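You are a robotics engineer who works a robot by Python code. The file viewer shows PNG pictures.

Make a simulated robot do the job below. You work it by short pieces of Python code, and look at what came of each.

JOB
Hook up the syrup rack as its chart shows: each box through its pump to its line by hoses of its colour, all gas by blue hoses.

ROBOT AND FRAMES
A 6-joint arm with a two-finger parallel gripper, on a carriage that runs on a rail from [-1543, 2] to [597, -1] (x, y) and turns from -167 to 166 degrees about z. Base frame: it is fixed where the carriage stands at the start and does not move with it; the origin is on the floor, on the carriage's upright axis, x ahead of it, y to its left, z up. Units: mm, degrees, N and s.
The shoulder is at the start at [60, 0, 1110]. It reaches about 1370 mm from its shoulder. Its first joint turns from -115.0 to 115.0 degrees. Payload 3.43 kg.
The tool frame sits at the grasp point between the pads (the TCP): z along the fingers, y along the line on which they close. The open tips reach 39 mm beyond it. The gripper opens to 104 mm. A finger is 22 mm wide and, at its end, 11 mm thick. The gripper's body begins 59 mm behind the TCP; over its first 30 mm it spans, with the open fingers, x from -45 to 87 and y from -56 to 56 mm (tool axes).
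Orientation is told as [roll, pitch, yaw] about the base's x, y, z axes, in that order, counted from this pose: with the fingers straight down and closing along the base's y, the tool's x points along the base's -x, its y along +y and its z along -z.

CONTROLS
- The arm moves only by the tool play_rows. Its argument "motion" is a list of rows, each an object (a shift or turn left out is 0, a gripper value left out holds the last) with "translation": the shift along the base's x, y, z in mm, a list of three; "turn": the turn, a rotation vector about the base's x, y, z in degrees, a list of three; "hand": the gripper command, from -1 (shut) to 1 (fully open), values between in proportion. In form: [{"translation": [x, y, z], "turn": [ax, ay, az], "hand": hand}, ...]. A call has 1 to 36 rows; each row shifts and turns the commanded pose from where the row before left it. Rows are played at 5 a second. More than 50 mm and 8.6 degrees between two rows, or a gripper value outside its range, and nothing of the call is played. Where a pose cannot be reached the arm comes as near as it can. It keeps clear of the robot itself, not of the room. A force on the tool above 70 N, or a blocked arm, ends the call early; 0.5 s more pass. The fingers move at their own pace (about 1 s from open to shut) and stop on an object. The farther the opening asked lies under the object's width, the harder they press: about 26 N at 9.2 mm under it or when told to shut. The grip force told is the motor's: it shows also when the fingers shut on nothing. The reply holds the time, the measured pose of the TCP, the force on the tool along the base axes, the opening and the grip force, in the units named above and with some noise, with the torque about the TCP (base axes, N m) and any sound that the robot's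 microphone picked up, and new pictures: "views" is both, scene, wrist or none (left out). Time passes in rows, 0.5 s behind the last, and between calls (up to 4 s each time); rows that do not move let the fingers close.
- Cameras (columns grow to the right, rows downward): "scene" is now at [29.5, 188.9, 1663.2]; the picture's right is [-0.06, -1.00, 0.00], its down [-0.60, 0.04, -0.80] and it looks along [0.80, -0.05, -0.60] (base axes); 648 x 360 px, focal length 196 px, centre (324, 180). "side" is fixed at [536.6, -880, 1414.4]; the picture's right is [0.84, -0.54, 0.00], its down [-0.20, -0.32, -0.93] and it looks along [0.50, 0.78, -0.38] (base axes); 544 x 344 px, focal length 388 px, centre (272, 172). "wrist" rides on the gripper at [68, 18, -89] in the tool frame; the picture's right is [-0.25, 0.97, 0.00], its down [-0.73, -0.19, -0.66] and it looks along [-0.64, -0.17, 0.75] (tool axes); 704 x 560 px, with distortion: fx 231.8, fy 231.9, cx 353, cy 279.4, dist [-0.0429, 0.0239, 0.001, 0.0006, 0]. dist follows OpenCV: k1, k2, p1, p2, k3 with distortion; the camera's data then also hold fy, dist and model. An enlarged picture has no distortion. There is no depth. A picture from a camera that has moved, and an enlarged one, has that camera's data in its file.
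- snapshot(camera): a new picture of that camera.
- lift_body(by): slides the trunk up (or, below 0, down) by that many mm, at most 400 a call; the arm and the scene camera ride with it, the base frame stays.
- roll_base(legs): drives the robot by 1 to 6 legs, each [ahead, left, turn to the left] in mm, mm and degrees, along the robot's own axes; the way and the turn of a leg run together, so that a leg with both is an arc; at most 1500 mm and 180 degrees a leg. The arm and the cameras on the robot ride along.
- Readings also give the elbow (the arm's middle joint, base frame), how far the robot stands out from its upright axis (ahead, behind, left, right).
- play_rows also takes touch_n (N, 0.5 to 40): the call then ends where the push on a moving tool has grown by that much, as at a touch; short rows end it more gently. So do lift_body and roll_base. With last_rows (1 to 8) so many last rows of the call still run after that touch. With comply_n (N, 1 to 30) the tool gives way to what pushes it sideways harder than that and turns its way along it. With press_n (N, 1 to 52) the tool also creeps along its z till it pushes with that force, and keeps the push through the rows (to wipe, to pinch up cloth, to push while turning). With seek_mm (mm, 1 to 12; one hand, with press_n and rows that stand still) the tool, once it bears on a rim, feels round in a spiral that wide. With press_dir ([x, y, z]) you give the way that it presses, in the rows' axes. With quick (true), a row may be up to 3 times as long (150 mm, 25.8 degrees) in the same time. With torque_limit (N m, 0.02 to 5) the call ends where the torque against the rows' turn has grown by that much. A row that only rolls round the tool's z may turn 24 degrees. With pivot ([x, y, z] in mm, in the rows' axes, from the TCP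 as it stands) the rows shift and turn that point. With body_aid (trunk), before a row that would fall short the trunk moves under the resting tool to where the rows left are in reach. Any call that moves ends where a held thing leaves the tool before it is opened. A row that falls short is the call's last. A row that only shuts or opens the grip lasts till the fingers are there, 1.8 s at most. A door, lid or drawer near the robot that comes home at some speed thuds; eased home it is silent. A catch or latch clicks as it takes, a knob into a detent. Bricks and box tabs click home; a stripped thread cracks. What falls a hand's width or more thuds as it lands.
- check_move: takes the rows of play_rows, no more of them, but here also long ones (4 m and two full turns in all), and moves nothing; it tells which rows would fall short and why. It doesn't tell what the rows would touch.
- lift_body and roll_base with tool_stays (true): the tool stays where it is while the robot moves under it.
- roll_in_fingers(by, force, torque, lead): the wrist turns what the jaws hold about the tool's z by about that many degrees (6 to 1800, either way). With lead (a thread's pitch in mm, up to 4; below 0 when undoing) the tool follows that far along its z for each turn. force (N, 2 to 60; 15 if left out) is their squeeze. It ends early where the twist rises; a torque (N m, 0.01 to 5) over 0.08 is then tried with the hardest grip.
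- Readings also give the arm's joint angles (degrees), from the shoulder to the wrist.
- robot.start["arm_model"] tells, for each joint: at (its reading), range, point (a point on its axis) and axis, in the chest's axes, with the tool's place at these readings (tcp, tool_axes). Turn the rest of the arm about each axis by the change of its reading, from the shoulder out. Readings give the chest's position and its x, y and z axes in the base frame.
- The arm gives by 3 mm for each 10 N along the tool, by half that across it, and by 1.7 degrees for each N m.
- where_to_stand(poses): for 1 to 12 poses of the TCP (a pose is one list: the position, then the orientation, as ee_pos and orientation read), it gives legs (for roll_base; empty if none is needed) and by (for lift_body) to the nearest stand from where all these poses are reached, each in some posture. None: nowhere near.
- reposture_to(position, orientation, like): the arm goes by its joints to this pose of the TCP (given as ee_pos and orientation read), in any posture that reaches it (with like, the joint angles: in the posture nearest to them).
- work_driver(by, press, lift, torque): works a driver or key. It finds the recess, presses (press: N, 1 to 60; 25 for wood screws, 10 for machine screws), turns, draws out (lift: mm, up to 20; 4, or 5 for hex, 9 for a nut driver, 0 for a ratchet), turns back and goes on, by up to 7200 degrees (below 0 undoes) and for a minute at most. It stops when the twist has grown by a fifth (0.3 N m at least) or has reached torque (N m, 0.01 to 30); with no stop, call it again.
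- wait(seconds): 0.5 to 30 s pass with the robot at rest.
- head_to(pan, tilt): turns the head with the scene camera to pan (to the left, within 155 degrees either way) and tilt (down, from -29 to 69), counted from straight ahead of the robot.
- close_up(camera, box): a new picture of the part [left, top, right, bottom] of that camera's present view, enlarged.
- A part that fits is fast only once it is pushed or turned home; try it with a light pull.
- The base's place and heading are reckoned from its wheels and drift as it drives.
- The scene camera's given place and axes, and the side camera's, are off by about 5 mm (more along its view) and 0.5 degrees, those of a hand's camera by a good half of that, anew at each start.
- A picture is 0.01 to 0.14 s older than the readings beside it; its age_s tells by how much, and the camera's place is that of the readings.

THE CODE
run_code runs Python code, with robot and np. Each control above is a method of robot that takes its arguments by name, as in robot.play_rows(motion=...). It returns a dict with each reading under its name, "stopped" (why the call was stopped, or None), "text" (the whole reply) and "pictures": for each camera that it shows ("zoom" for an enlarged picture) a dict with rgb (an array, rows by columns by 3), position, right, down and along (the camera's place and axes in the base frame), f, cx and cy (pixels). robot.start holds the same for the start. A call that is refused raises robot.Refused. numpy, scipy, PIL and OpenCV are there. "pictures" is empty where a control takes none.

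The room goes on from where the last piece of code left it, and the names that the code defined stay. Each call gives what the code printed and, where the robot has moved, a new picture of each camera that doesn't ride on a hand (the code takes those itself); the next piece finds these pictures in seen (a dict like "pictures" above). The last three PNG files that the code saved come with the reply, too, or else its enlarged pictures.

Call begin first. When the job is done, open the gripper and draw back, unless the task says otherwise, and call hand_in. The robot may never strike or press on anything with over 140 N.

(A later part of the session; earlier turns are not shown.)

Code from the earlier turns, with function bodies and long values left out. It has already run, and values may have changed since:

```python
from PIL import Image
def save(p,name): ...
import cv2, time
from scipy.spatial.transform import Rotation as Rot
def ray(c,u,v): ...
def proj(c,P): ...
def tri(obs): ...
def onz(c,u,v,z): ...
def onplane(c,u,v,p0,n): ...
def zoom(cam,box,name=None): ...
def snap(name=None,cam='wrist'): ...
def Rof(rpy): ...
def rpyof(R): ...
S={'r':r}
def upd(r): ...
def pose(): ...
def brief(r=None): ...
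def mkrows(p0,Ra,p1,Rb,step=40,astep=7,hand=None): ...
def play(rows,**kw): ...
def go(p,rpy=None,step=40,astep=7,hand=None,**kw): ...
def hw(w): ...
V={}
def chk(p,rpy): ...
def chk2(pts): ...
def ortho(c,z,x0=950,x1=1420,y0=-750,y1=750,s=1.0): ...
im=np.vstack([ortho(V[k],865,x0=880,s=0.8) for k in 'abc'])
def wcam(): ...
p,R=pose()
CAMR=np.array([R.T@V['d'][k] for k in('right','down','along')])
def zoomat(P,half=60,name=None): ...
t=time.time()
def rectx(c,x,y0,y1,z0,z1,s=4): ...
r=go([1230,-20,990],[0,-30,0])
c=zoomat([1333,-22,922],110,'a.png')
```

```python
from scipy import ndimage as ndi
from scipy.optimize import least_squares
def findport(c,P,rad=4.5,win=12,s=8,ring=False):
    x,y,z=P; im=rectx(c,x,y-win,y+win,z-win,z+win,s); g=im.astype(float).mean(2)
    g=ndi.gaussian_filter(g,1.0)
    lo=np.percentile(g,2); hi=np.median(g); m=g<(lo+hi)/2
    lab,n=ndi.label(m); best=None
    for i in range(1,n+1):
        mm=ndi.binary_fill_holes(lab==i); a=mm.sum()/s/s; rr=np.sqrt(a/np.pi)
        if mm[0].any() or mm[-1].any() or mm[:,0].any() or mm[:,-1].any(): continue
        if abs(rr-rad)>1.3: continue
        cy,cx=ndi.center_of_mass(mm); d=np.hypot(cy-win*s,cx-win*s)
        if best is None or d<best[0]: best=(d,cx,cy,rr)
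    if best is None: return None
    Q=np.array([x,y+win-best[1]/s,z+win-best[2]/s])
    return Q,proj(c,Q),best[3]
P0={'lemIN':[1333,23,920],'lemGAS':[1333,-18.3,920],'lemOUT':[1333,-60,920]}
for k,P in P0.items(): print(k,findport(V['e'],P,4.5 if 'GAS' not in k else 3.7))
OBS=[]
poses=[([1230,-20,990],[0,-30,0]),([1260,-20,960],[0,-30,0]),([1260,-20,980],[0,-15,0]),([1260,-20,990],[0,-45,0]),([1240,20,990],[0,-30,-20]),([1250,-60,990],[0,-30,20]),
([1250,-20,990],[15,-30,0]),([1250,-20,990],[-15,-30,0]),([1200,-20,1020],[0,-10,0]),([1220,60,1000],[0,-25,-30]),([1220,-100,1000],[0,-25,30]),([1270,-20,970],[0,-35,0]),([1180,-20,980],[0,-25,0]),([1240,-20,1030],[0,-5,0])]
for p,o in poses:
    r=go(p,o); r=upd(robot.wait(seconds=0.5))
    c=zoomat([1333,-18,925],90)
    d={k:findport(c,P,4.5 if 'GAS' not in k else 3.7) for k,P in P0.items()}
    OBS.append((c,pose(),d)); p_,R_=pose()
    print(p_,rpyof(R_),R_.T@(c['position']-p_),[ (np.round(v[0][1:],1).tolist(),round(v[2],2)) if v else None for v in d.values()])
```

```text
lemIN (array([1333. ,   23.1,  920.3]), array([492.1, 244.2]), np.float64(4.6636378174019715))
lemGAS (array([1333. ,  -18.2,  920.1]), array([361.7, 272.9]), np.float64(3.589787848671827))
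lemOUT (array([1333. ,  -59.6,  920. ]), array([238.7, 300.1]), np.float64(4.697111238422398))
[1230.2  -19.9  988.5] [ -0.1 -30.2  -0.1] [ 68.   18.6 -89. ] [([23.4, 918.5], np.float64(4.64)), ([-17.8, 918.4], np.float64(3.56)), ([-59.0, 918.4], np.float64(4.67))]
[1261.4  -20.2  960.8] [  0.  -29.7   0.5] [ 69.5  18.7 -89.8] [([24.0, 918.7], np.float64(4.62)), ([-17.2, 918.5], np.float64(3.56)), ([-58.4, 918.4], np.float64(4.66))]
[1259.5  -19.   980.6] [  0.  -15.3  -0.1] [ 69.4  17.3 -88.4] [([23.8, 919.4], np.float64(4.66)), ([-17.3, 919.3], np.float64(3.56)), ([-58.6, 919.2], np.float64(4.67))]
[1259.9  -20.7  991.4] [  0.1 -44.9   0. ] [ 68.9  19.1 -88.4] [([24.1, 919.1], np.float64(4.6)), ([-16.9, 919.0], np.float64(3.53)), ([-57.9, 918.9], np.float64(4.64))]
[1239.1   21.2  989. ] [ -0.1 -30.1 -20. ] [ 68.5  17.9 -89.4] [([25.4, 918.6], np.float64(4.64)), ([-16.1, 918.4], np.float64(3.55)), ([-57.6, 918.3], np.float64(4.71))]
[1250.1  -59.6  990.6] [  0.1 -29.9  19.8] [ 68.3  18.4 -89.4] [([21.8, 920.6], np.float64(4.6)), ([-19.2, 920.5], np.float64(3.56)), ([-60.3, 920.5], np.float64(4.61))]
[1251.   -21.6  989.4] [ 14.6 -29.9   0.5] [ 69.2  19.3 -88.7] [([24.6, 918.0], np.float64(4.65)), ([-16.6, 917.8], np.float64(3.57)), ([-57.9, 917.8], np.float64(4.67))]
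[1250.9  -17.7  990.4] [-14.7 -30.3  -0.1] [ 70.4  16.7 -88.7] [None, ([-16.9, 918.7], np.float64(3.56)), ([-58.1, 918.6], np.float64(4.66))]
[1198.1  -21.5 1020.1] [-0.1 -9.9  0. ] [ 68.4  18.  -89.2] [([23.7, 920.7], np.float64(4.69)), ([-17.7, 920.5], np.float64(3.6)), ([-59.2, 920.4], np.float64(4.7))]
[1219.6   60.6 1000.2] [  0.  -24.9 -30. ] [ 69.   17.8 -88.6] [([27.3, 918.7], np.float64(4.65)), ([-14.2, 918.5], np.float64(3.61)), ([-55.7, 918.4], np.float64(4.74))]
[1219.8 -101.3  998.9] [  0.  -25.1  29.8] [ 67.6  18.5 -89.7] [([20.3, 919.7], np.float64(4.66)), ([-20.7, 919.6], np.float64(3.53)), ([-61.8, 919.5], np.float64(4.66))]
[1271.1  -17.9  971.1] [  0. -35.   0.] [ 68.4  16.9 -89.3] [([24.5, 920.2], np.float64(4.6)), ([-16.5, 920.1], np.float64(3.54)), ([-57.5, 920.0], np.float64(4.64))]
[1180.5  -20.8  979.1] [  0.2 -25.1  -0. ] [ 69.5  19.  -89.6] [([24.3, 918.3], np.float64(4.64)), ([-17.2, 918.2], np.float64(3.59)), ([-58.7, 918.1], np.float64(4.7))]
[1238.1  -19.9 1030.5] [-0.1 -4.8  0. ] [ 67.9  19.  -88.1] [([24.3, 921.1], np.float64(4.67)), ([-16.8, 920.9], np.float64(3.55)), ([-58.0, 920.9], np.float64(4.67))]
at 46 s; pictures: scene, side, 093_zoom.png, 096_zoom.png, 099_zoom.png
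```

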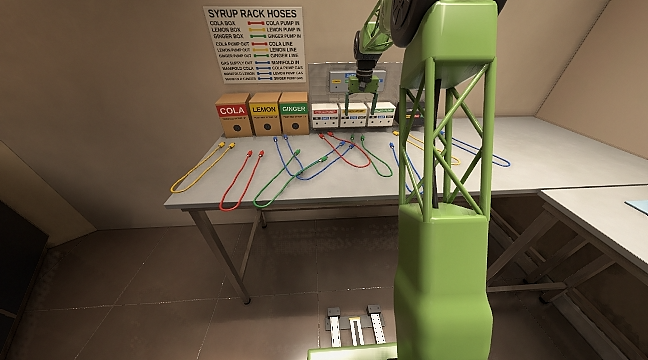

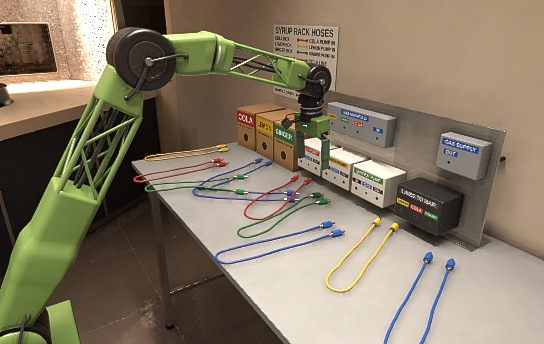

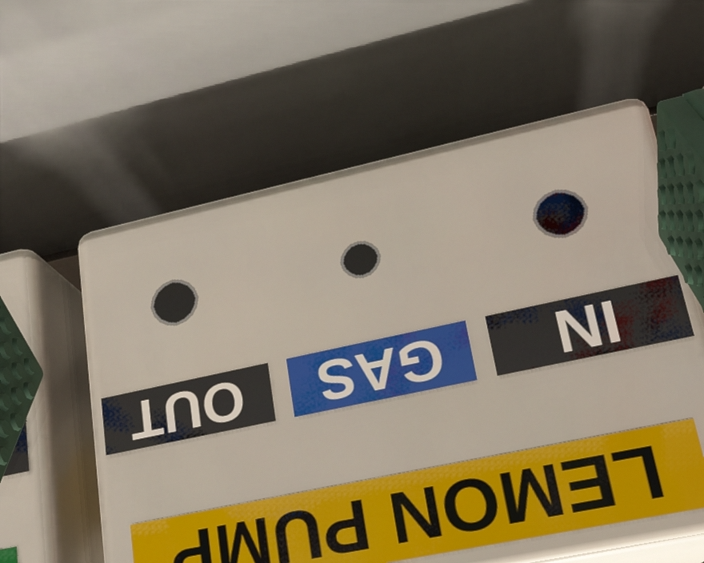

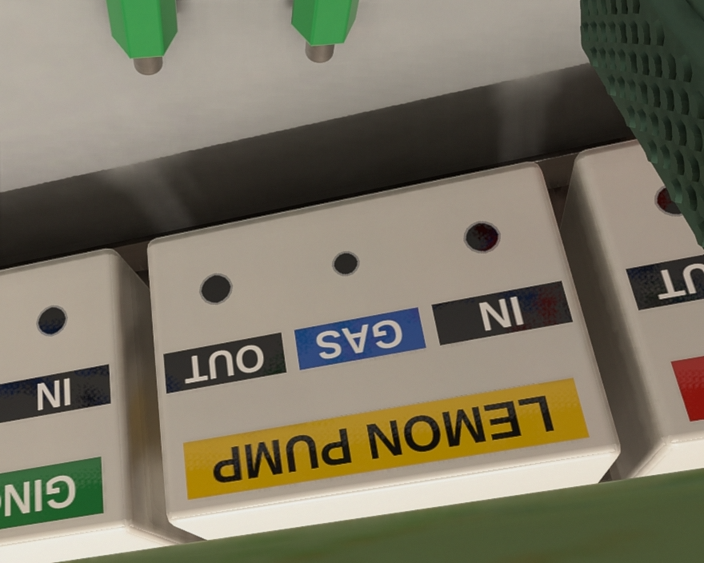

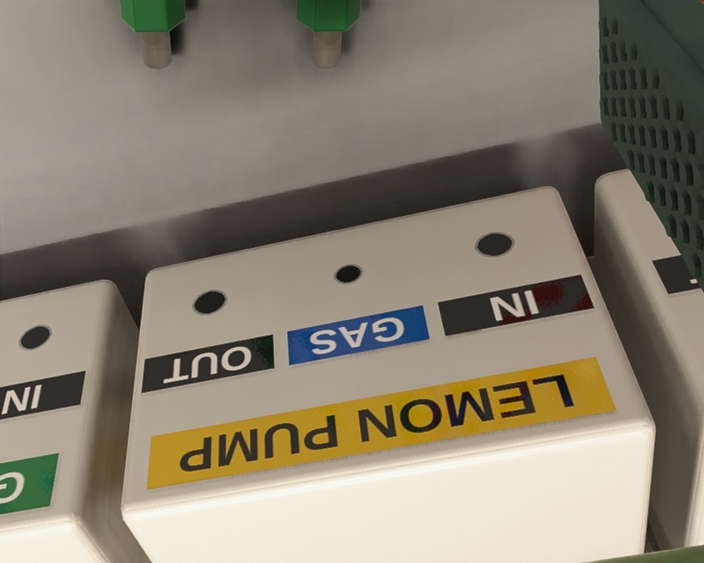

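```python
for i in range(4):
    r=upd(robot.wait(seconds=0.5)); c=zoomat([1333,-18,925],90)
    print(np.round(r['ee_pos'],2),r['orientation'],np.round(c['position'],2),np.round(c['along'],4).tolist(),findport(c,P0['lemGAS'],3.7)[1])
def corr(c,x):
    c=dict(c); M=np.array([c['right'],c['down'],c['along']]).T
    U,_,Vt=np.linalg.svd(M); M=U@Vt
    c['position']=np.array(c['position'])+M@x[:3]; M=M@Rot.from_rotvec(x[3:6],degrees=True).as_matrix()
    c['right'],c['down'],c['along']=M.T; return c
keys=list(P0)
def res(x,full=False):
    out=[]
    for c,ps,d in OBS:
        cc=corr(c,x)
        for i,k in enumerate(keys):
            if d[k] is None: continue
            P=x[6+3*i:9+3*i]; Q=onplane(cc,*d[k][1],P,[1,0,0]); out+=list((Q-P)[1:])
    if full: return np.array(out)
    return np.r_[np.array(out)/0.5,x[:3]/3,x[3:6]/0.35]
x0=np.r_[np.zeros(6),np.concatenate([P0[k] for k in keys])]
s=least_squares(res,x0); np.set_printoptions(precision=2); print(s.x); print(np.sqrt(np.diag(np.linalg.inv(s.jac.T@s.jac)))); print(res(s.x,True).reshape(-1,2)[::3].T, res(s.x,True).std())
```

```text
[1238.1  -19.9 1030.5] [-0.1, -4.8, 0.0] [1163.    -0.7 1112.7] [0.6972, -0.167, -0.6972] [347.8 273.2]
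[1238.1  -19.9 1030.5] [-0.1, -4.8, 0.0] [1163.    -0.7 1112.6] [0.6972, -0.167, -0.6972] [347.8 273.2]
[1238.1  -19.9 1030.5] [-0.1, -4.8, 0.0] [1163.    -0.7 1112.7] [0.6972, -0.167, -0.6972] [347.8 273.2]
[1238.1  -19.9 1030.5] [-0.1, -4.8, 0.0] [1163.    -0.7 1112.6] [0.6972, -0.167, -0.6972] [347.8 273.2]
[   2.94    1.56   -0.88   -0.08    0.07   -0.19 1337.92   27.47  918.84 1338.04  -14.7   918.75 1338.21  -56.95  918.75]
[0.84 0.9  0.92 0.14 0.14 0.19 0.44 0.54 0.96 0.44 0.52 0.94 0.45 0.55 0.93]
[[-0.78  0.02 -0.21 -0.01 -0.56  0.    0.58  0.05 -0.32  0.42 -0.    0.48  0.15  0.43]
 [-0.57 -0.16 -0.45  0.14 -0.17  0.7  -0.97 -0.86  0.88  0.14 -0.51  1.3  -0.07  0.11]] 0.5140158167721316
at 48 s; pictures: scene, side, 104_zoom.png, 106_zoom.png, 108_zoom.png
```

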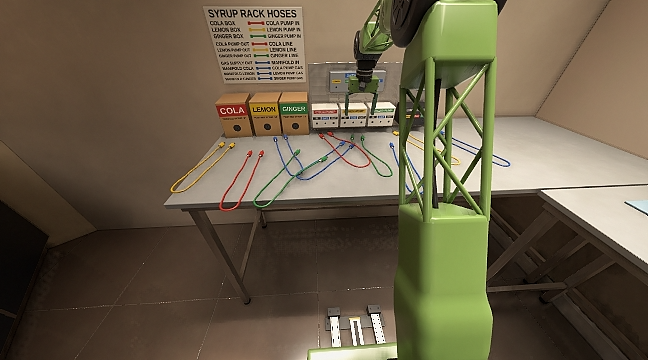

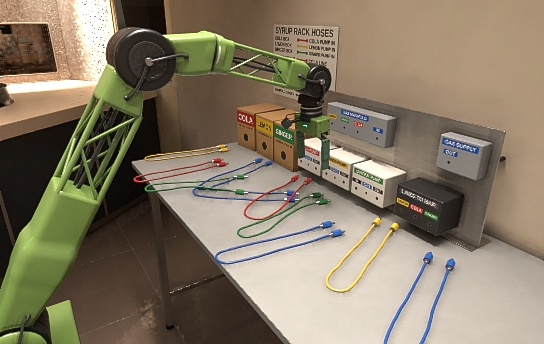

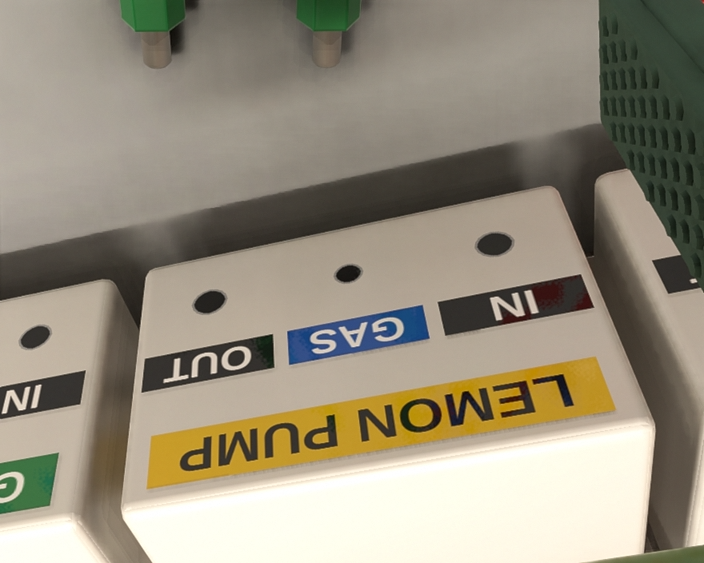

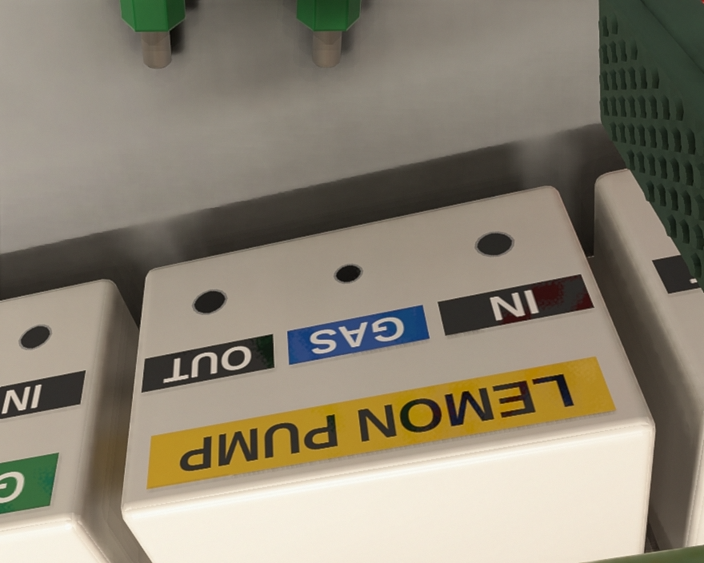

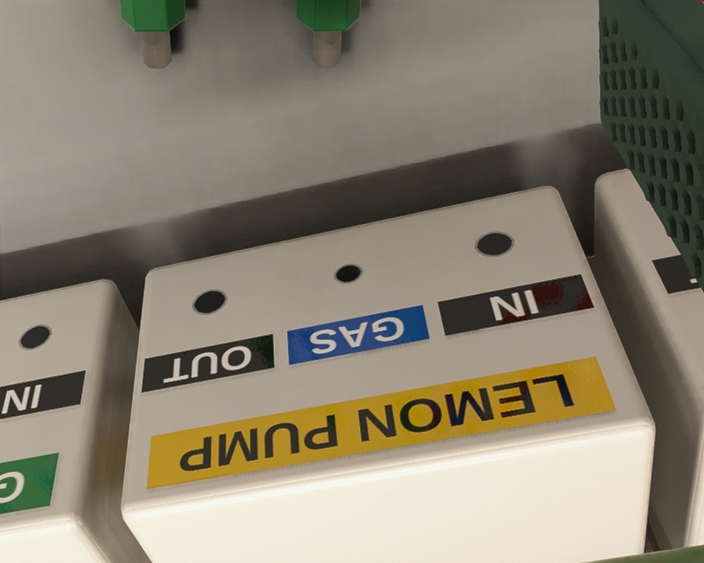

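```python
XC=s.x[:6].copy()
offs=np.array([ps[1].T@(c['position']-ps[0]) for c,ps,d in OBS]); print(offs.mean(0),offs.std(0))
CR=np.mean([np.array([ps[1].T@c[k] for k in('right','down','along')]) for c,ps,d in OBS],0); U,_,Vt=np.linalg.svd(CR); CAMR=U@Vt; CAMP=offs.mean(0)
def fromee(c,ps,a=1.0):
    c=dict(c); p,R=ps
    c['position']=(1-a)*c['position']+a*(p+R@CAMP)
    for i,k in enumerate(('right','down','along')): c[k]=(1-a)*c[k]+a*R@CAMR[i]
    return c
O0=list(OBS)
for a in (0,0.5,1):
    OBS=[(fromee(c,ps,a),ps,d) for c,ps,d in O0]; s_=least_squares(res,x0); print(a,s_.x,res(s_.x,True).std())
OBS=O0
def wz(P,half=60,name=None):
    return corr(zoomat(P,half,name),XC)
def rectz(c,z,x0,x1,y0,y1,s=4):
    ys=y1-np.arange(int((y1-y0)*s))/s; xs=x1-np.arange(int((x1-x0)*s))/s
    X,Y=np.meshgrid(xs,ys,indexing='ij'); P=np.stack([X.ravel(),Y.ravel(),np.full(X.size,z)],1)
    uv=proj(c,P).astype(np.float32); uv[((P-c['position'])@c['along']<1)]=-10
    return cv2.remap(np.asarray(c['rgb']).astype(np.uint8),uv[:,0].reshape(X.shape),uv[:,1].reshape(X.shape),cv2.INTER_CUBIC)
def gridz(im,x0,x1,y0,y1,s,step=10):
    im=im.copy(); ov=im.copy()
    for x in np.arange(np.ceil(x0/step)*step,x1,step):
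        v=int(round((x1-x)*s)); cv2.line(ov,(0,v),(im.shape[1],v),(0,0,0),1); cv2.putText(im,'%d'%x,(2,v-2),0,0.4,(255,0,255),1);cv2.putText(ov,'%d'%x,(2,v-2),0,0.4,(255,0,255),1)
    for y in np.arange(np.ceil(y0/step)*step,y1,step):
        u=int(round((y1-y)*s)); cv2.line(ov,(u,0),(u,im.shape[0]),(0,0,0),1); cv2.putText(im,'%d'%y,(u+2,12),0,0.4,(255,0,255),1);cv2.putText(ov,'%d'%y,(u+2,12),0,0.4,(255,0,255),1)
    return cv2.addWeighted(im,0.75,ov,0.25,0)
def sv(im,n): Image.fromarray(im).save(n)
r=go([1270,-30,1020],[0,15,0]); r=upd(robot.wait(seconds=0.5)); brief()
c1=wz([1270,-35,866],90,'a.png')
r=go([1220,-30,970],[0,-10,0]); r=upd(robot.wait(seconds=0.5)); brief()
c2=wz([1270,-35,866],90,'b.png')
bx=(1220,1320,-85,15)
sv(np.hstack([gridz(rectz(c,866,*bx,6),*bx,6) for c in (c1,c2)]),'c.png')
```

```text
[ 68.77  18.23 -89.03] [0.75 0.8  0.52]
0 [   2.94    1.56   -0.88   -0.08    0.07   -0.19 1337.92   27.47  918.84 1338.04  -14.7   918.75 1338.21  -56.95  918.75] 0.5140158167721316
0.5 [   0.85    0.9    -1.04   -0.25    0.23   -0.16 1338.18   26.18  918.27 1338.26  -16.1   918.29 1338.41  -58.44  918.33] 0.45751889737178747
1 [  -1.25    0.17   -1.17   -0.43    0.4    -0.14 1338.44   24.9   917.68 1338.48  -17.51  917.81 1338.61  -59.94  917.89] 0.5968740965969619
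pos [1270.5  -29.4 1019.8] rpy [ 0.2 15.   0.1] F [-0.4 -0.3  0.2] w 104.0 g 0.1 stop None []
pos [1220.9  -29.4  969.8] rpy [ -0.4 -10.1   0.2] F [-0.1 -0.3 -0.3] w 104.0 g 0.1 stop None []
at 51 s; pictures: scene, side, a.png, b.png, c.png
```

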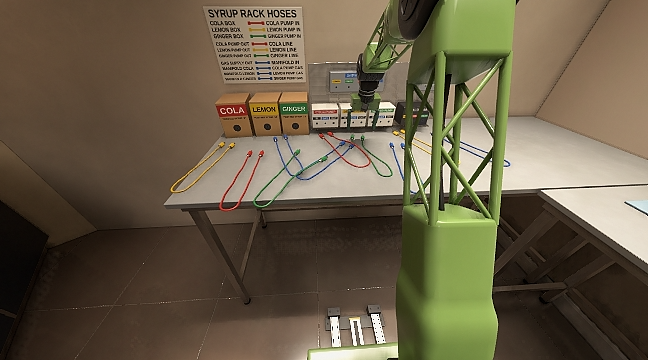

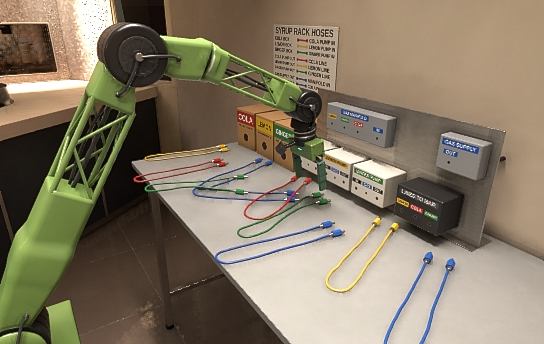

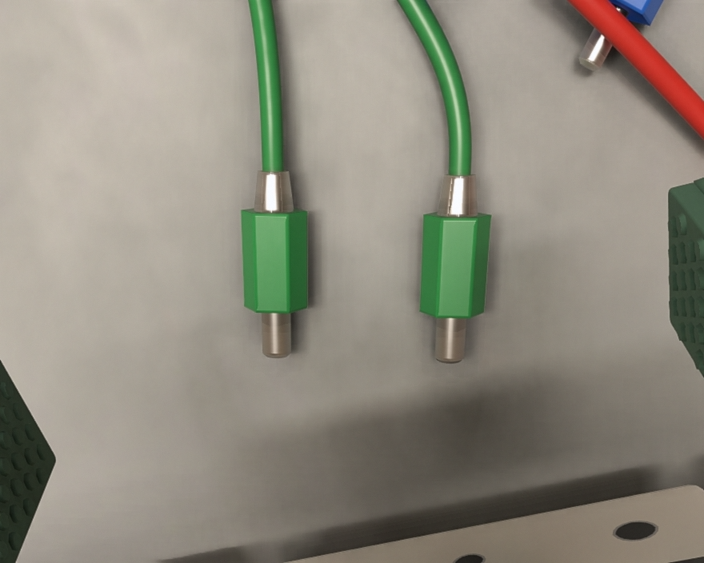

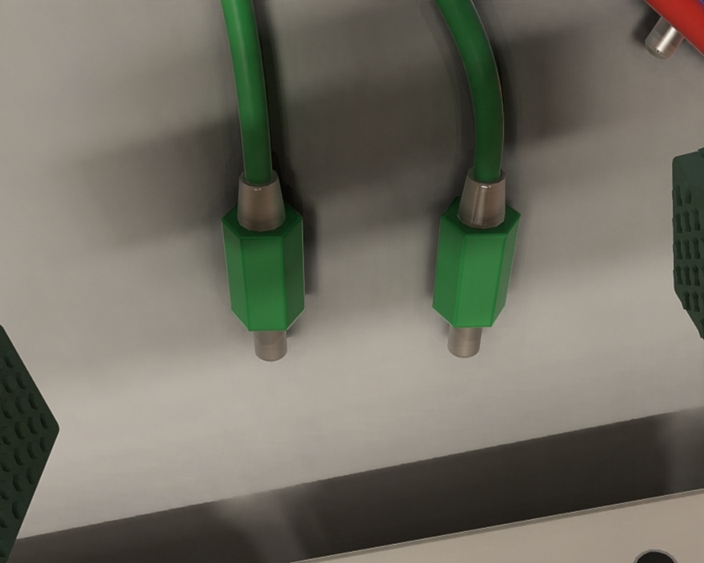

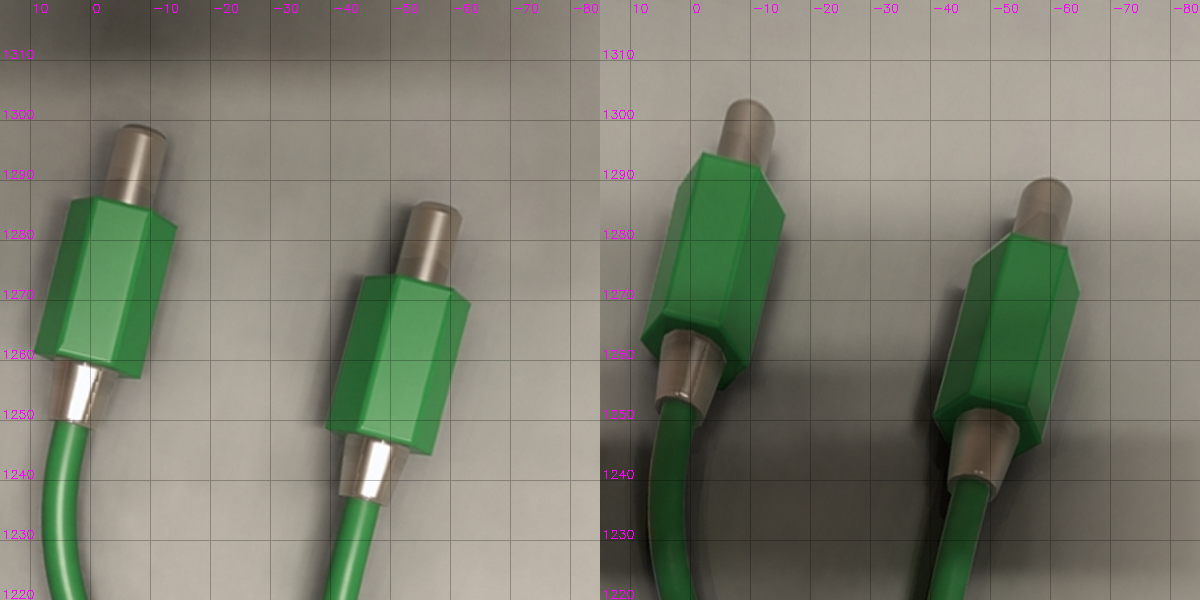

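```python
TILT=25
def Rg(yaw,tilt=None): return Rof([0,-(TILT if tilt is None else tilt),yaw])
r=go([1225,-135,950],Rg(0),hand=hw(18)); r=play([{'hand':hw(18)}]); brief()
f18=corr(zoom('wrist',[270,150,450,330],'a.png'),XC); fp18=pose()
r=go([1225,-135,908],Rg(0),step=20); brief()
r=play([{'translation':[0,0,-1]}]*20,touch_n=2); print(r['text'])
r=upd(robot.wait(seconds=0.5)); brief()
p,R=pose(); u,v=proj(seen['side'],p+R[:,2]*25); zoom('side',[u-45,v-35,u+45,v+22],'b.png')
r=go(p+[0,0,50]); brief()
```

```text
pos [1224.8 -134.5  950.2] rpy [  0.2 -25.   -0.5] F [ 0.1 -0.8  0.2] w 17.8 g 0.0 stop None []
pos [1224.8 -136.3  908.9] rpy [  0.3 -25.    0. ] F [ 0.1 -0.1  0.1] w 17.8 g 0.1 stop None []
clock: 58.0
ee_pos: [1224.9, -135.4, 889.1]
orientation: [0.3, -25.0, 0.0]
wrist_force: [0.4, 0.7, -0.2]
moment: [0.01, 0.02, -0.01]
grip_width: 17.8
grasp_force: 0.1
joint angles: [10.8, 26.2, 0.0, 101.8, 10.5, 27.8, -19.2]
elbow: [750.4, -64.1, 1328.1]
joints allow a turn about the tool's z of: [190.0, -150.0]
trunk travel left (down, up): [-345.0, 645.0]
robot x, y, heading: [346.8, -2.6, -0.1]
stands out: [895.0, 2123.0, 394.0, 247.0]
chest position: [349.4, 1.0, 731.8]
chest axes: [[1.0, 0.0, 0.0], [0.0, 1.0, 0.0], [0.0, 0.0, 1.0]]
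head pan, tilt: [-3.7, 37.1]
pos [1224.9 -135.4  888.9] rpy [  0.3 -25.    0. ] F [0.7 1.  1. ] w 17.8 g 0.2 stop None []
pos [1223.3 -136.8  936.7] rpy [  0.3 -25.    0. ] F [-1.1 -0.3 -0.6] w 17.8 g 0.0 stop None []
at 59 s; pictures: scene, side, a.png, b.png
```

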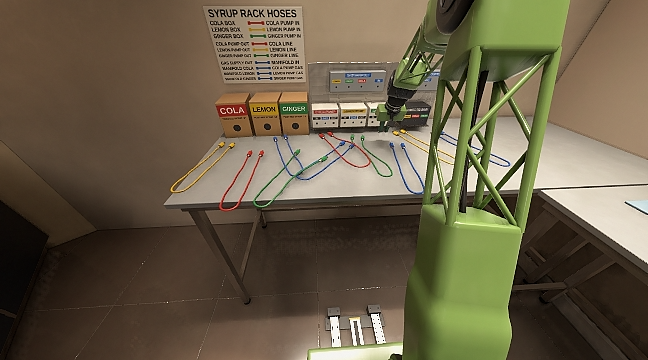

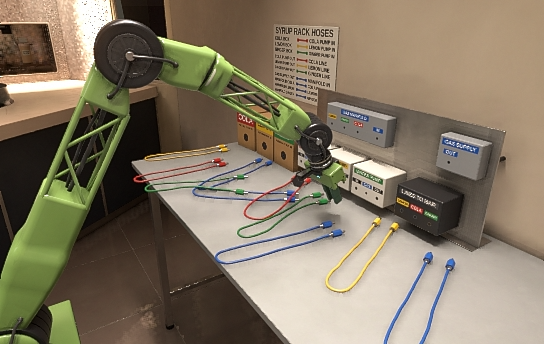

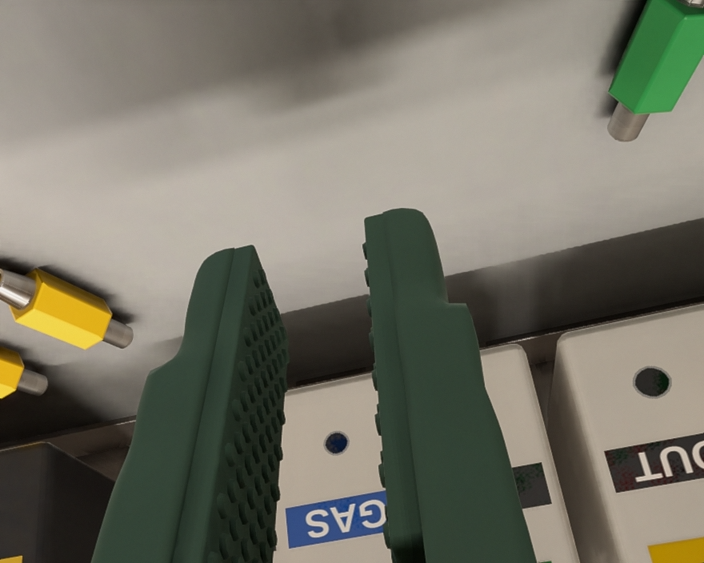

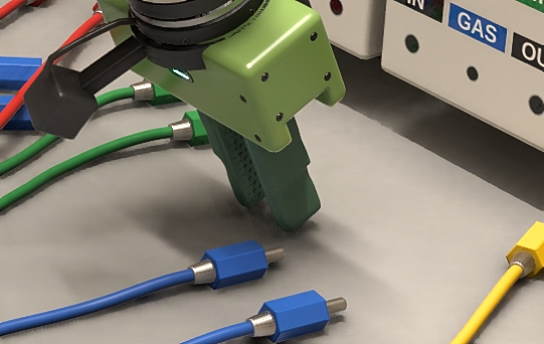

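```python
r=go([1225,-135,892],Rg(0),step=20); brief()
r=play([{'translation':[0,0,-1]}]*25,touch_n=2); print(r['text'][:400])
r=upd(robot.wait(seconds=0.5)); brief()
p,R=pose(); u,v=proj(seen['side'],p+R[:,2]*25); c=zoom('side',[u-45,v-35,u+45,v+22]); im=c['rgb'].copy()
for t in [(0,0,0),(0,-20,39),(11,-20,39),(-11,-20,39),(0,-20,0),(0,-20,20)]:
    q=proj(c,p+R@np.array(t)); cv2.circle(im,(int(q[0]),int(q[1])),2,(255,0,255),-1)
sv(im,'b.png'); ft=corr(zoom('wrist',[270,150,450,330],'a.png'),XC); ftp=pose()
r=go(p+[0,0,50]); brief()
```

```text
pos [1226.4 -134.3  893. ] rpy [ -0.2 -24.9   0.3] F [0.2 0.2 0.2] w 17.8 g 0.0 stop None []
STOPPED: stopped in row 10: the force on the tool changed by as much as was asked; the commanded pose now lies on the row's line, as far along as the tool got
clock: 62.8
ee_pos: [1227.3, -134.6, 885.7]
orientation: [-0.2, -24.9, 0.3]
wrist_force: [-0.4, 0.2, 0.0]
moment: [-0.04, -0.02, 0.03]
grip_width: 17.8
grasp_force: 0.1
joint angles: [10.4, 26.5, 0.0, 101.8, 9.3, 27.5, -18.0]
elbow: [751.3, -61.3, 1328.2]
joints allow a turn about the tool's z of: [190.0, -150.0]
trunk travel left (down, up): [-347.0, 643.0]
robot x, y, heading: [346.8, -2.6, -0.1
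pos [1227.3 -134.6  885.7] rpy [ -0.2 -24.9   0.3] F [-0.7 -0.4  1. ] w 17.8 g 0.1 stop None []
pos [1226.4 -135.3  937.2] rpy [ -0.2 -24.8   0.2] F [ 1.1  0.5 -0.7] w 17.8 g 0.0 stop None []
at 64 s; pictures: scene, side, b.png, a.png
```

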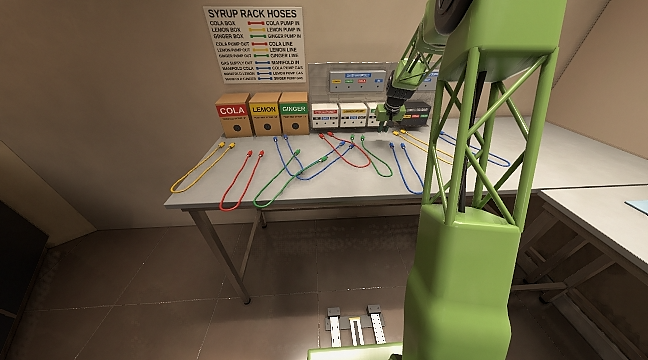

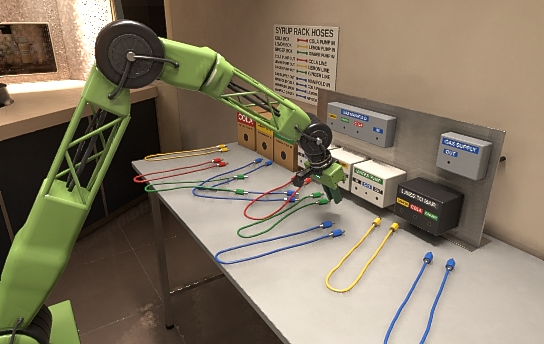

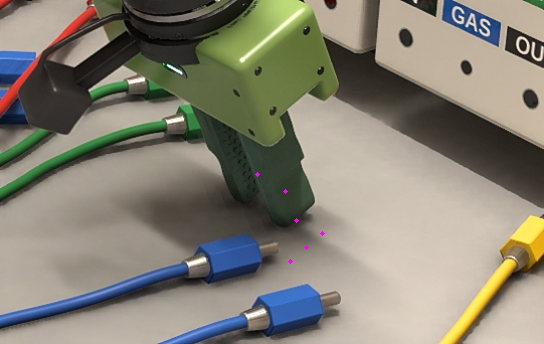

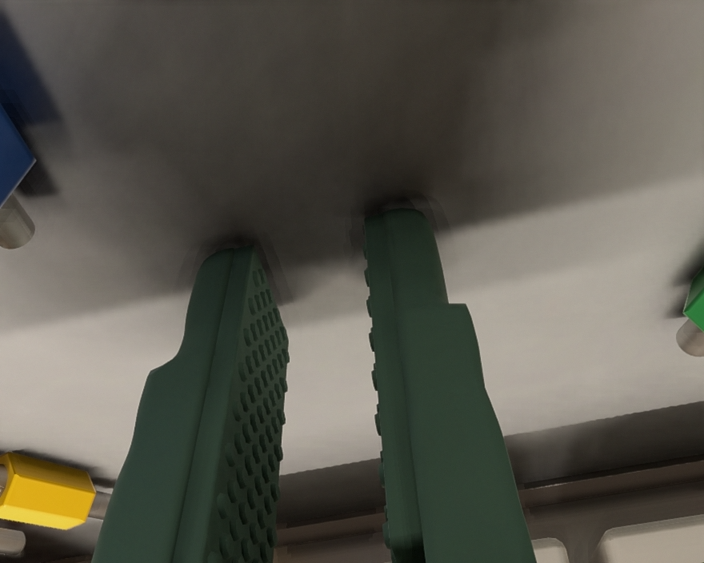

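```python
print('green tip',*tri([(f18,624,130),(c1,277,353),(c2,271,350)]))
print('green body front right vertex',*tri([(c1,308,308),(c2,304,308)]))
p,R=fp18
def tocam(c,ps):
    p,R=ps; c=dict(c); c['position']=R.T@(c['position']-p)
    for k in('right','down','along'): c[k]=R.T@c[k]
    return c
ct=tocam(f18,fp18); print(ct['position'],ct['f'],ct['cx'],ct['cy'])
print(onplane(ct,255,246,[0,-9,0],[0,1,0]),onplane(ct,365,218,[0,9,0],[0,1,0]))
for x in (8,11): print(x,onplane(ct,255,246,[x,0,0],[1,0,0]),onplane(ct,365,218,[x,0,0],[1,0,0]))
r=go([1200,-135,1000],Rg(0)); ims=[]; FC=[]
for w_ in (0,40,104):
    r=play([{'hand':hw(w_)},{'hand':hw(w_)}]); brief(); p,R=pose(); u,v=proj(seen['side'],p+R[:,2]*0); c=zoom('side',[u-45,v-30,u+45,v+27]); im=c['rgb'].copy()
    for t in [(0,0,0),(0,-w_/2-11,39),(0,-w_/2-11,0),(0,-56,-59)]:
        q=proj(c,p+R@np.array(t)); cv2.circle(im,(int(q[0]),int(q[1])),2,(255,0,255),-1)
    ims.append(im[:344,:544]); FC.append(corr(zoom('wrist',[240,150,480,341]),XC))
sv(np.hstack(ims),'a.png'); sv(np.hstack([c['rgb'][:560] for c in FC]),'b.png')
```

```text
green tip [1284.53  -57.99  868.08] [0.23 0.69 0.7 ]
green body front right vertex [1273.68  -45.76  868.86] [0.74 0.74]
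[ 67.84  18.53 -90.28] 715.3 330.1 405.9
[12.5 -9.  21.1] [ 2.12  9.   42.81]
8 [  8.   -11.24  30.16] [ 8.    9.85 30.9 ]
11 [11.   -9.75 24.12] [11.   10.29 24.83]
pos [1199.3 -133.9  999.9] rpy [ -0.2 -24.9   0.4] F [-0.6  0.1  0.5] w 0.1 g 24.5 stop None []
pos [1199.3 -133.9  999.9] rpy [ -0.2 -24.9   0.4] F [ 0.3  0.3 -0.4] w 40.1 g 0.1 stop None []
pos [1199.3 -133.9  999.9] rpy [ -0.2 -24.9   0.4] F [-0.2  0.6  1. ] w 103.5 g 0.0 stop None []
at 68 s; pictures: scene, side, a.png
```

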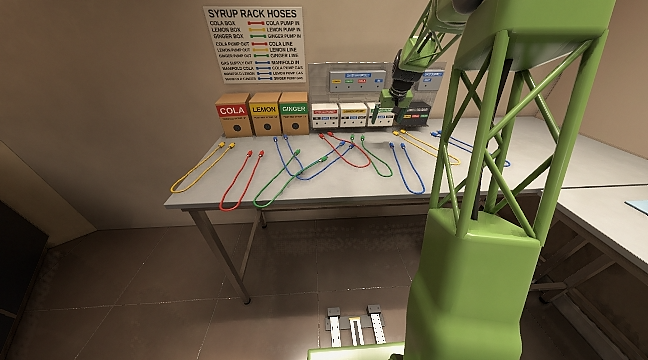

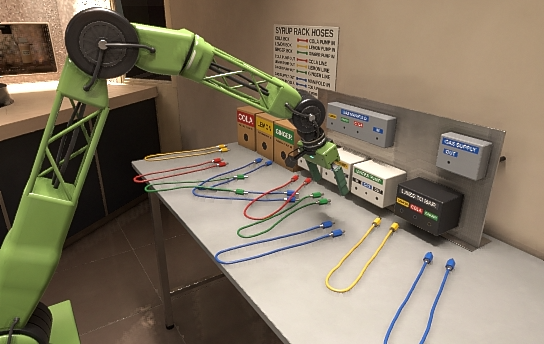

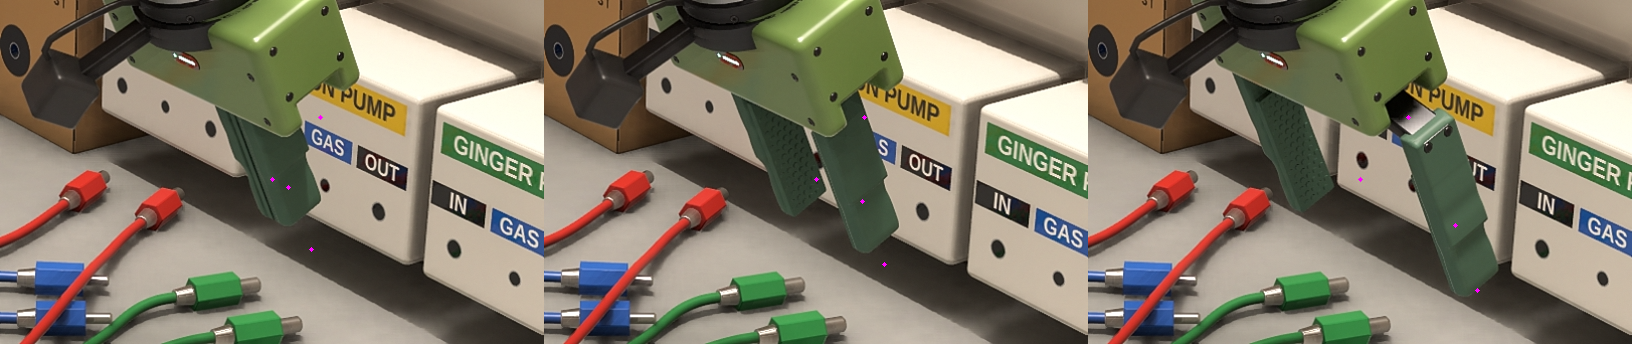

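View /workdir/runs/start0/b.png

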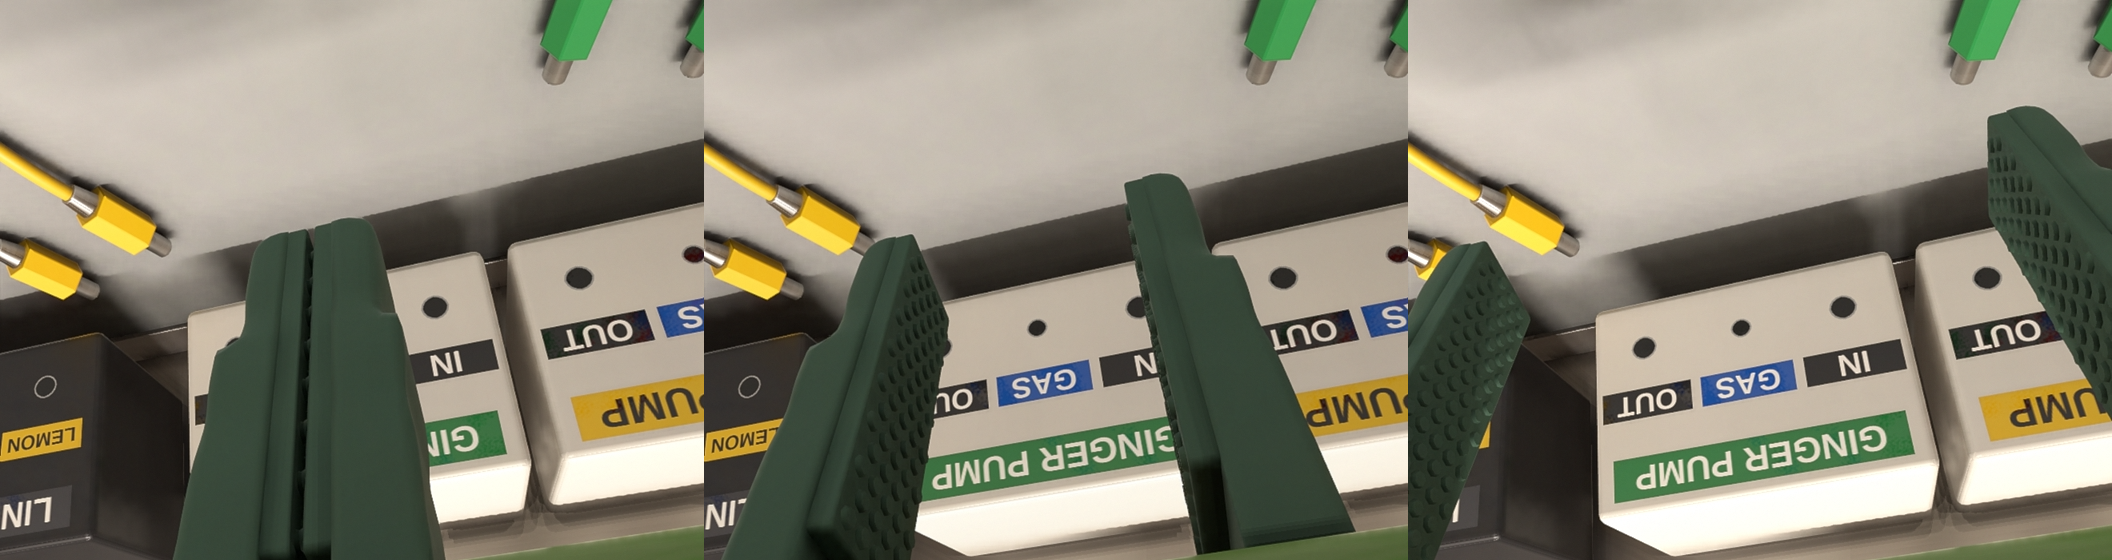

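```python
ps=pose()
px=[((307,231),(317,226)),((209,235),(421,182)),((78,243),(580,117))]
def nomcam(c):  # camera in tool frame from mean mounting
    c=dict(c); c['position']=CAMP.copy(); c['right'],c['down'],c['along']=CAMR; return corr(c,XC)
for c,pp in zip(FC,px):
    ct=nomcam(c)
    for x in (9,11): print(x,[onplane(ct,*q,[x,0,0],[1,0,0]) for q in pp])
print(ct['position'])
```

```text
9 [array([ 9.  ,  0.81, 23.21]), array([ 9.  ,  2.75, 24.27])]
11 [array([11.  ,  1.5 , 19.31]), array([11.  ,  3.38, 20.33])]
9 [array([  9.  , -20.16,  31.2 ]), array([ 9.  , 23.5 , 32.24])]
11 [array([ 11.  , -18.75,  27.03]), array([11.  , 23.41, 28.03])]
9 [array([  9.  , -53.22,  42.57]), array([ 9.  , 56.61, 44.01])]
11 [array([ 11.  , -50.69,  38.01]), array([11.  , 55.39, 39.4 ])]
[ 67.45  20.92 -90.72]
at 68 s; pictures: none, as the robot has not moved
```

```python
def nomcam(c,x=None):
    c=dict(c); c['position']=CAMP.copy(); c['right'],c['down'],c['along']=CAMR; return corr(c,XC if x is None else x)
def res2(x,a,full=False):
    out=[]
    for c,ps,d in O0:
        cc=corr(fromee(c,ps,a),x)
        for i,k in enumerate(keys):
            if d[k] is None: continue
            P=x[6+3*i:9+3*i]; Q=onplane(cc,*d[k][1],P,[1,0,0]); out+=list((Q-P)[1:])
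    f=[]
    for c,pp in zip(FC,px):
        ct=nomcam(c,x); A,B=[onplane(ct,*q,[11,0,0],[1,0,0]) for q in pp]; f.append((A[1]+B[1])/2/0.2)
    f.append(((A[2]+B[2])/2-39)/1.5); f.append((A[2]-B[2])/0.7)
    if full: return np.array(out),f
    return np.r_[np.array(out)/0.8,f,x[:3]/3,x[3:6]/0.35]
for a in (0,0.5,1):
    s_=least_squares(res2,x0,args=(a,)); o,f=res2(s_.x,a,True); print(a,s_.x,o.std(),np.array(f))
    if a==0.5: XC=s_.x[:6].copy()
def wz(P,half=60,name=None):
    c=zoomat(P,half,name); ps=pose(); c=corr(fromee(c,ps,0.5),XC); c['ps']=ps; return c
def wfull(name=None):
    c=snap(name); ps=pose(); c=corr(fromee(c,ps,0.5),XC); c['ps']=ps; return c
def tpose(c):
    # tool pose consistent with corrected camera c
    n=nomcam(c); Mt=np.array([n['right'],n['down'],n['along']]).T; Mw=np.array([c['right'],c['down'],c['along']]).T
    R=Mw@Mt.T; return c['position']-R@n['position'],R
ZP=868.0
def plugpts(F,a,roll=0,gas=False):
    # F centre of body's front face; a axis
    a=np.array(a,float); a/=np.linalg.norm(a); l=np.cross([0,0,1.],a); l/=np.linalg.norm(l); u=np.cross(a,l)
    def ring(s,r,n,ph=0): 
        t=np.radians(ph+np.arange(n)*360/n); return F+a*s+r*(np.outer(np.cos(t),l)+np.outer(np.sin(t),u))
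    rn=3 if gas else 4
    return dict(front=ring(0,9.2,6,roll),back=ring(-26,9.2,6,roll),tip=ring(14,rn,24),base=ring(0,rn,24),fer=ring(-36,4.3,24))
def drawplug(im,pf,F,a,roll=0,gas=False,col=(255,0,255)):
    m=plugpts(np.array(F,float),a,roll,gas); q={k:np.round(pf(v)*16).astype(np.int32) for k,v in m.items()}
    for k in ('front','back','tip','fer'): cv2.polylines(im,[q[k]],True,col,1,cv2.LINE_AA,4)
    for i in range(6): cv2.line(im,tuple(map(int,q['front'][i])),tuple(map(int,q['back'][i])),col,1,cv2.LINE_AA,4)
    return im
def yawv(y): return np.array([np.cos(np.radians(y)),np.sin(np.radians(y)),0])
def colmask(rgb,col):
    f=np.asarray(rgb).astype(np.float32); R_,G_,B_=f[...,0],f[...,1],f[...,2]; T=R_+G_+B_+15
    if col=='b': return (B_-R_)/T*3-0.0
    if col=='r': return (R_-G_)/T*3-0.2
    if col=='y': return (G_-B_)/T*3-0.1
    if col=='g': return (G_-R_)/T*3+0.05
r=go([1140,-195,975],Rg(0,5),hand=hw(104)); r=upd(robot.wait(seconds=0.5)); brief()
c=wz([1175,-195,ZP],90,'a.png'); bx=(1120,1220,-250,-150)
sv(gridz(rectz(c,ZP,*bx,6),*bx,6),'b.png')
sv(np.clip(colmask(c['rgb'],'b')*200,0,255).astype(np.uint8),'c.png')
```

```text
0 [  -0.08    2.01   -0.82    0.05    0.34    0.1  1337.91   25.86  918.59 1337.85  -16.4   918.42 1337.86  -58.63  918.31] 0.5639686707715303 [ 0.28 -0.02  0.35  0.46 -0.61]
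0.5 [  -0.05    1.63   -0.82   -0.14    0.32    0.11 1338.29   25.7   918.73 1338.26  -16.56  918.6  1338.31  -58.85  918.47] 0.47087892622467625 [ 0.19 -0.12  0.15  0.31 -0.61]
1 [  -0.03    1.21   -0.79   -0.33    0.3     0.12 1338.67   25.53  918.88 1338.69  -16.72  918.78 1338.78  -59.05  918.63] 0.6158841417068619 [ 0.11 -0.22 -0.03  0.18 -0.61]
pos [1189.1 -144.1  995.6] rpy [  0.  -22.    0.3] F [ 0.6 -0.7  0.8] w 103.5 g 0.1 stop None []
at 69 s; pictures: scene, side, a.png, b.png, c.png
```

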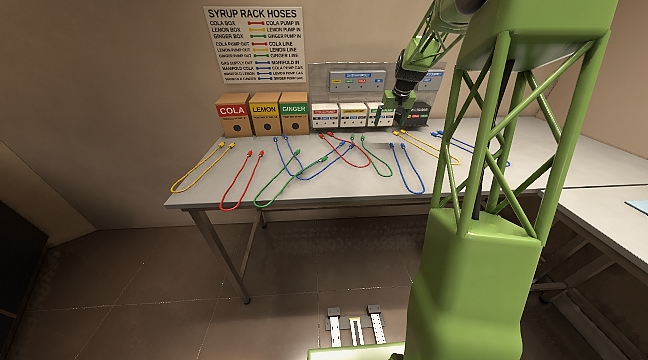

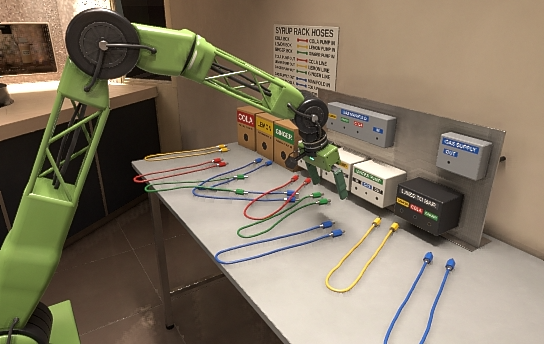

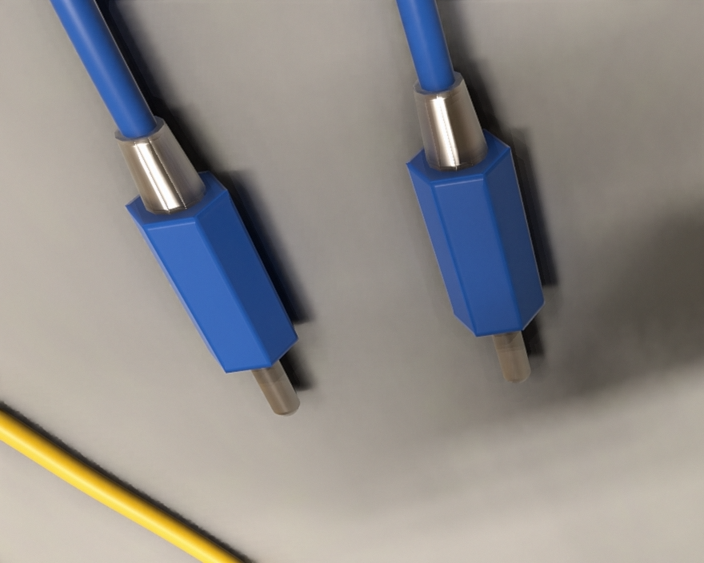

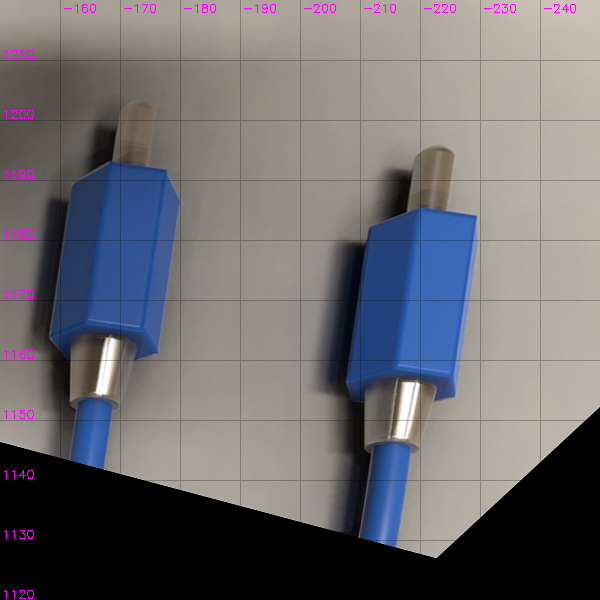

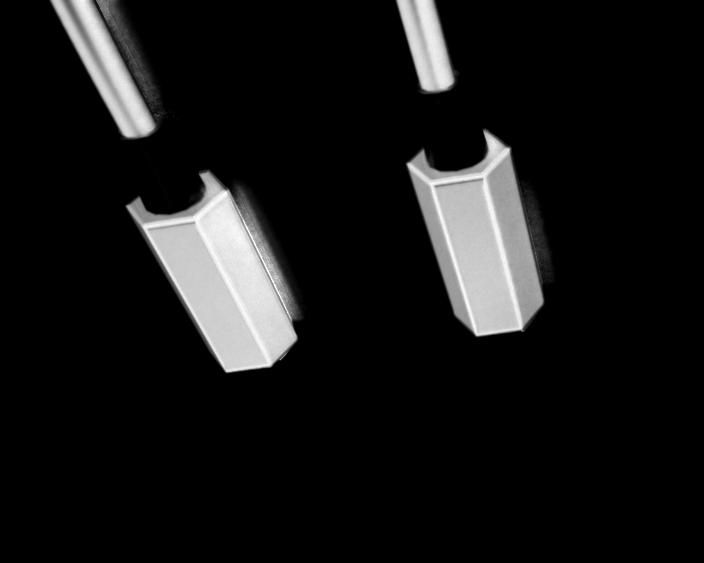

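```python
print(S['r']['joint angles'])
print(chk2([([1140,-195,975],[0,-5,0])]))
import re
def short(t):
    m=re.search(r'would fall short: row (\d+)',t); return int(m.group(1)) if m else None
for sg in (1,-1):
  for x,z,pt in [(1300,940,-25),(1350,1100,-25),(1150,890,-25),(1150,980,-5)]:
    ys=[sg*y for y in range(20,601,20)]
    t=chk2([([x,0,z],[0,pt,0])]+[([x,y,z],[0,pt,0]) for y in ys]); k=short(t)
    print(x,z,pt,ys[k-2] if k else None, t[t.find('('):][:230])
```

```text
[11.7, 20.4, 0.0, 96.7, 6.7, 41.6, -16.1]
would fall short: row 1 (row 1: the arm would meet the robot's body; short by 73.0 mm and 18.0 degrees; the last pose is in reach with the trunk moved by 200.0 mm; with body_aid the robot looks for a place from which the rows are in reach)
1300 940 -25 180 (row 10: the arm would meet the robot's body; short by 14.0 mm and 0.0 degrees; no clear posture reaches the last pose from here; with body_aid the robot looks for a place from which the rows are in reach)
1350 1100 -25 180 (row 10: the arm would meet the robot's body; short by 4.0 mm and 0.0 degrees; no clear posture reaches the last pose from here; with body_aid the robot looks for a place from which the rows are in reach)
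1150 890 -25 140 (row 8: the arm would meet the robot's body; short by 5.0 mm and 0.0 degrees; no clear posture reaches the last pose from here; with body_aid the robot looks for a place from which the rows are in reach)
1150 980 -5 160 (row 9: the arm would meet the robot's body; short by 10.0 mm and 0.0 degrees; no clear posture reaches the last pose from here; with body_aid the robot looks for a place from which the rows are in reach)
1300 940 -25 -180 (row 10: the arm would meet the robot's body; short by 14.0 mm and 0.0 degrees; no clear posture reaches the last pose from here; with body_aid the robot looks for a place from which the rows are in reach)
1350 1100 -25 -180 (row 10: the arm would meet the robot's body; short by 4.0 mm and 0.0 degrees; no clear posture reaches the last pose from here; with body_aid the robot looks for a place from which the rows are in reach)
1150 890 -25 -140 (row 8: the arm would meet the robot's body; short by 5.0 mm and 0.0 degrees; no clear posture reaches the last pose from here; with body_aid the robot looks for a place from which the rows are in reach)
1150 980 -5 -160 (row 9: the arm would meet the robot's body; short by 10.0 mm and 0.0 degrees; no clear posture reaches the last pose from here; with body_aid the robot looks for a place from which the rows are in reach)
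at 69 s; pictures: scene, side
```

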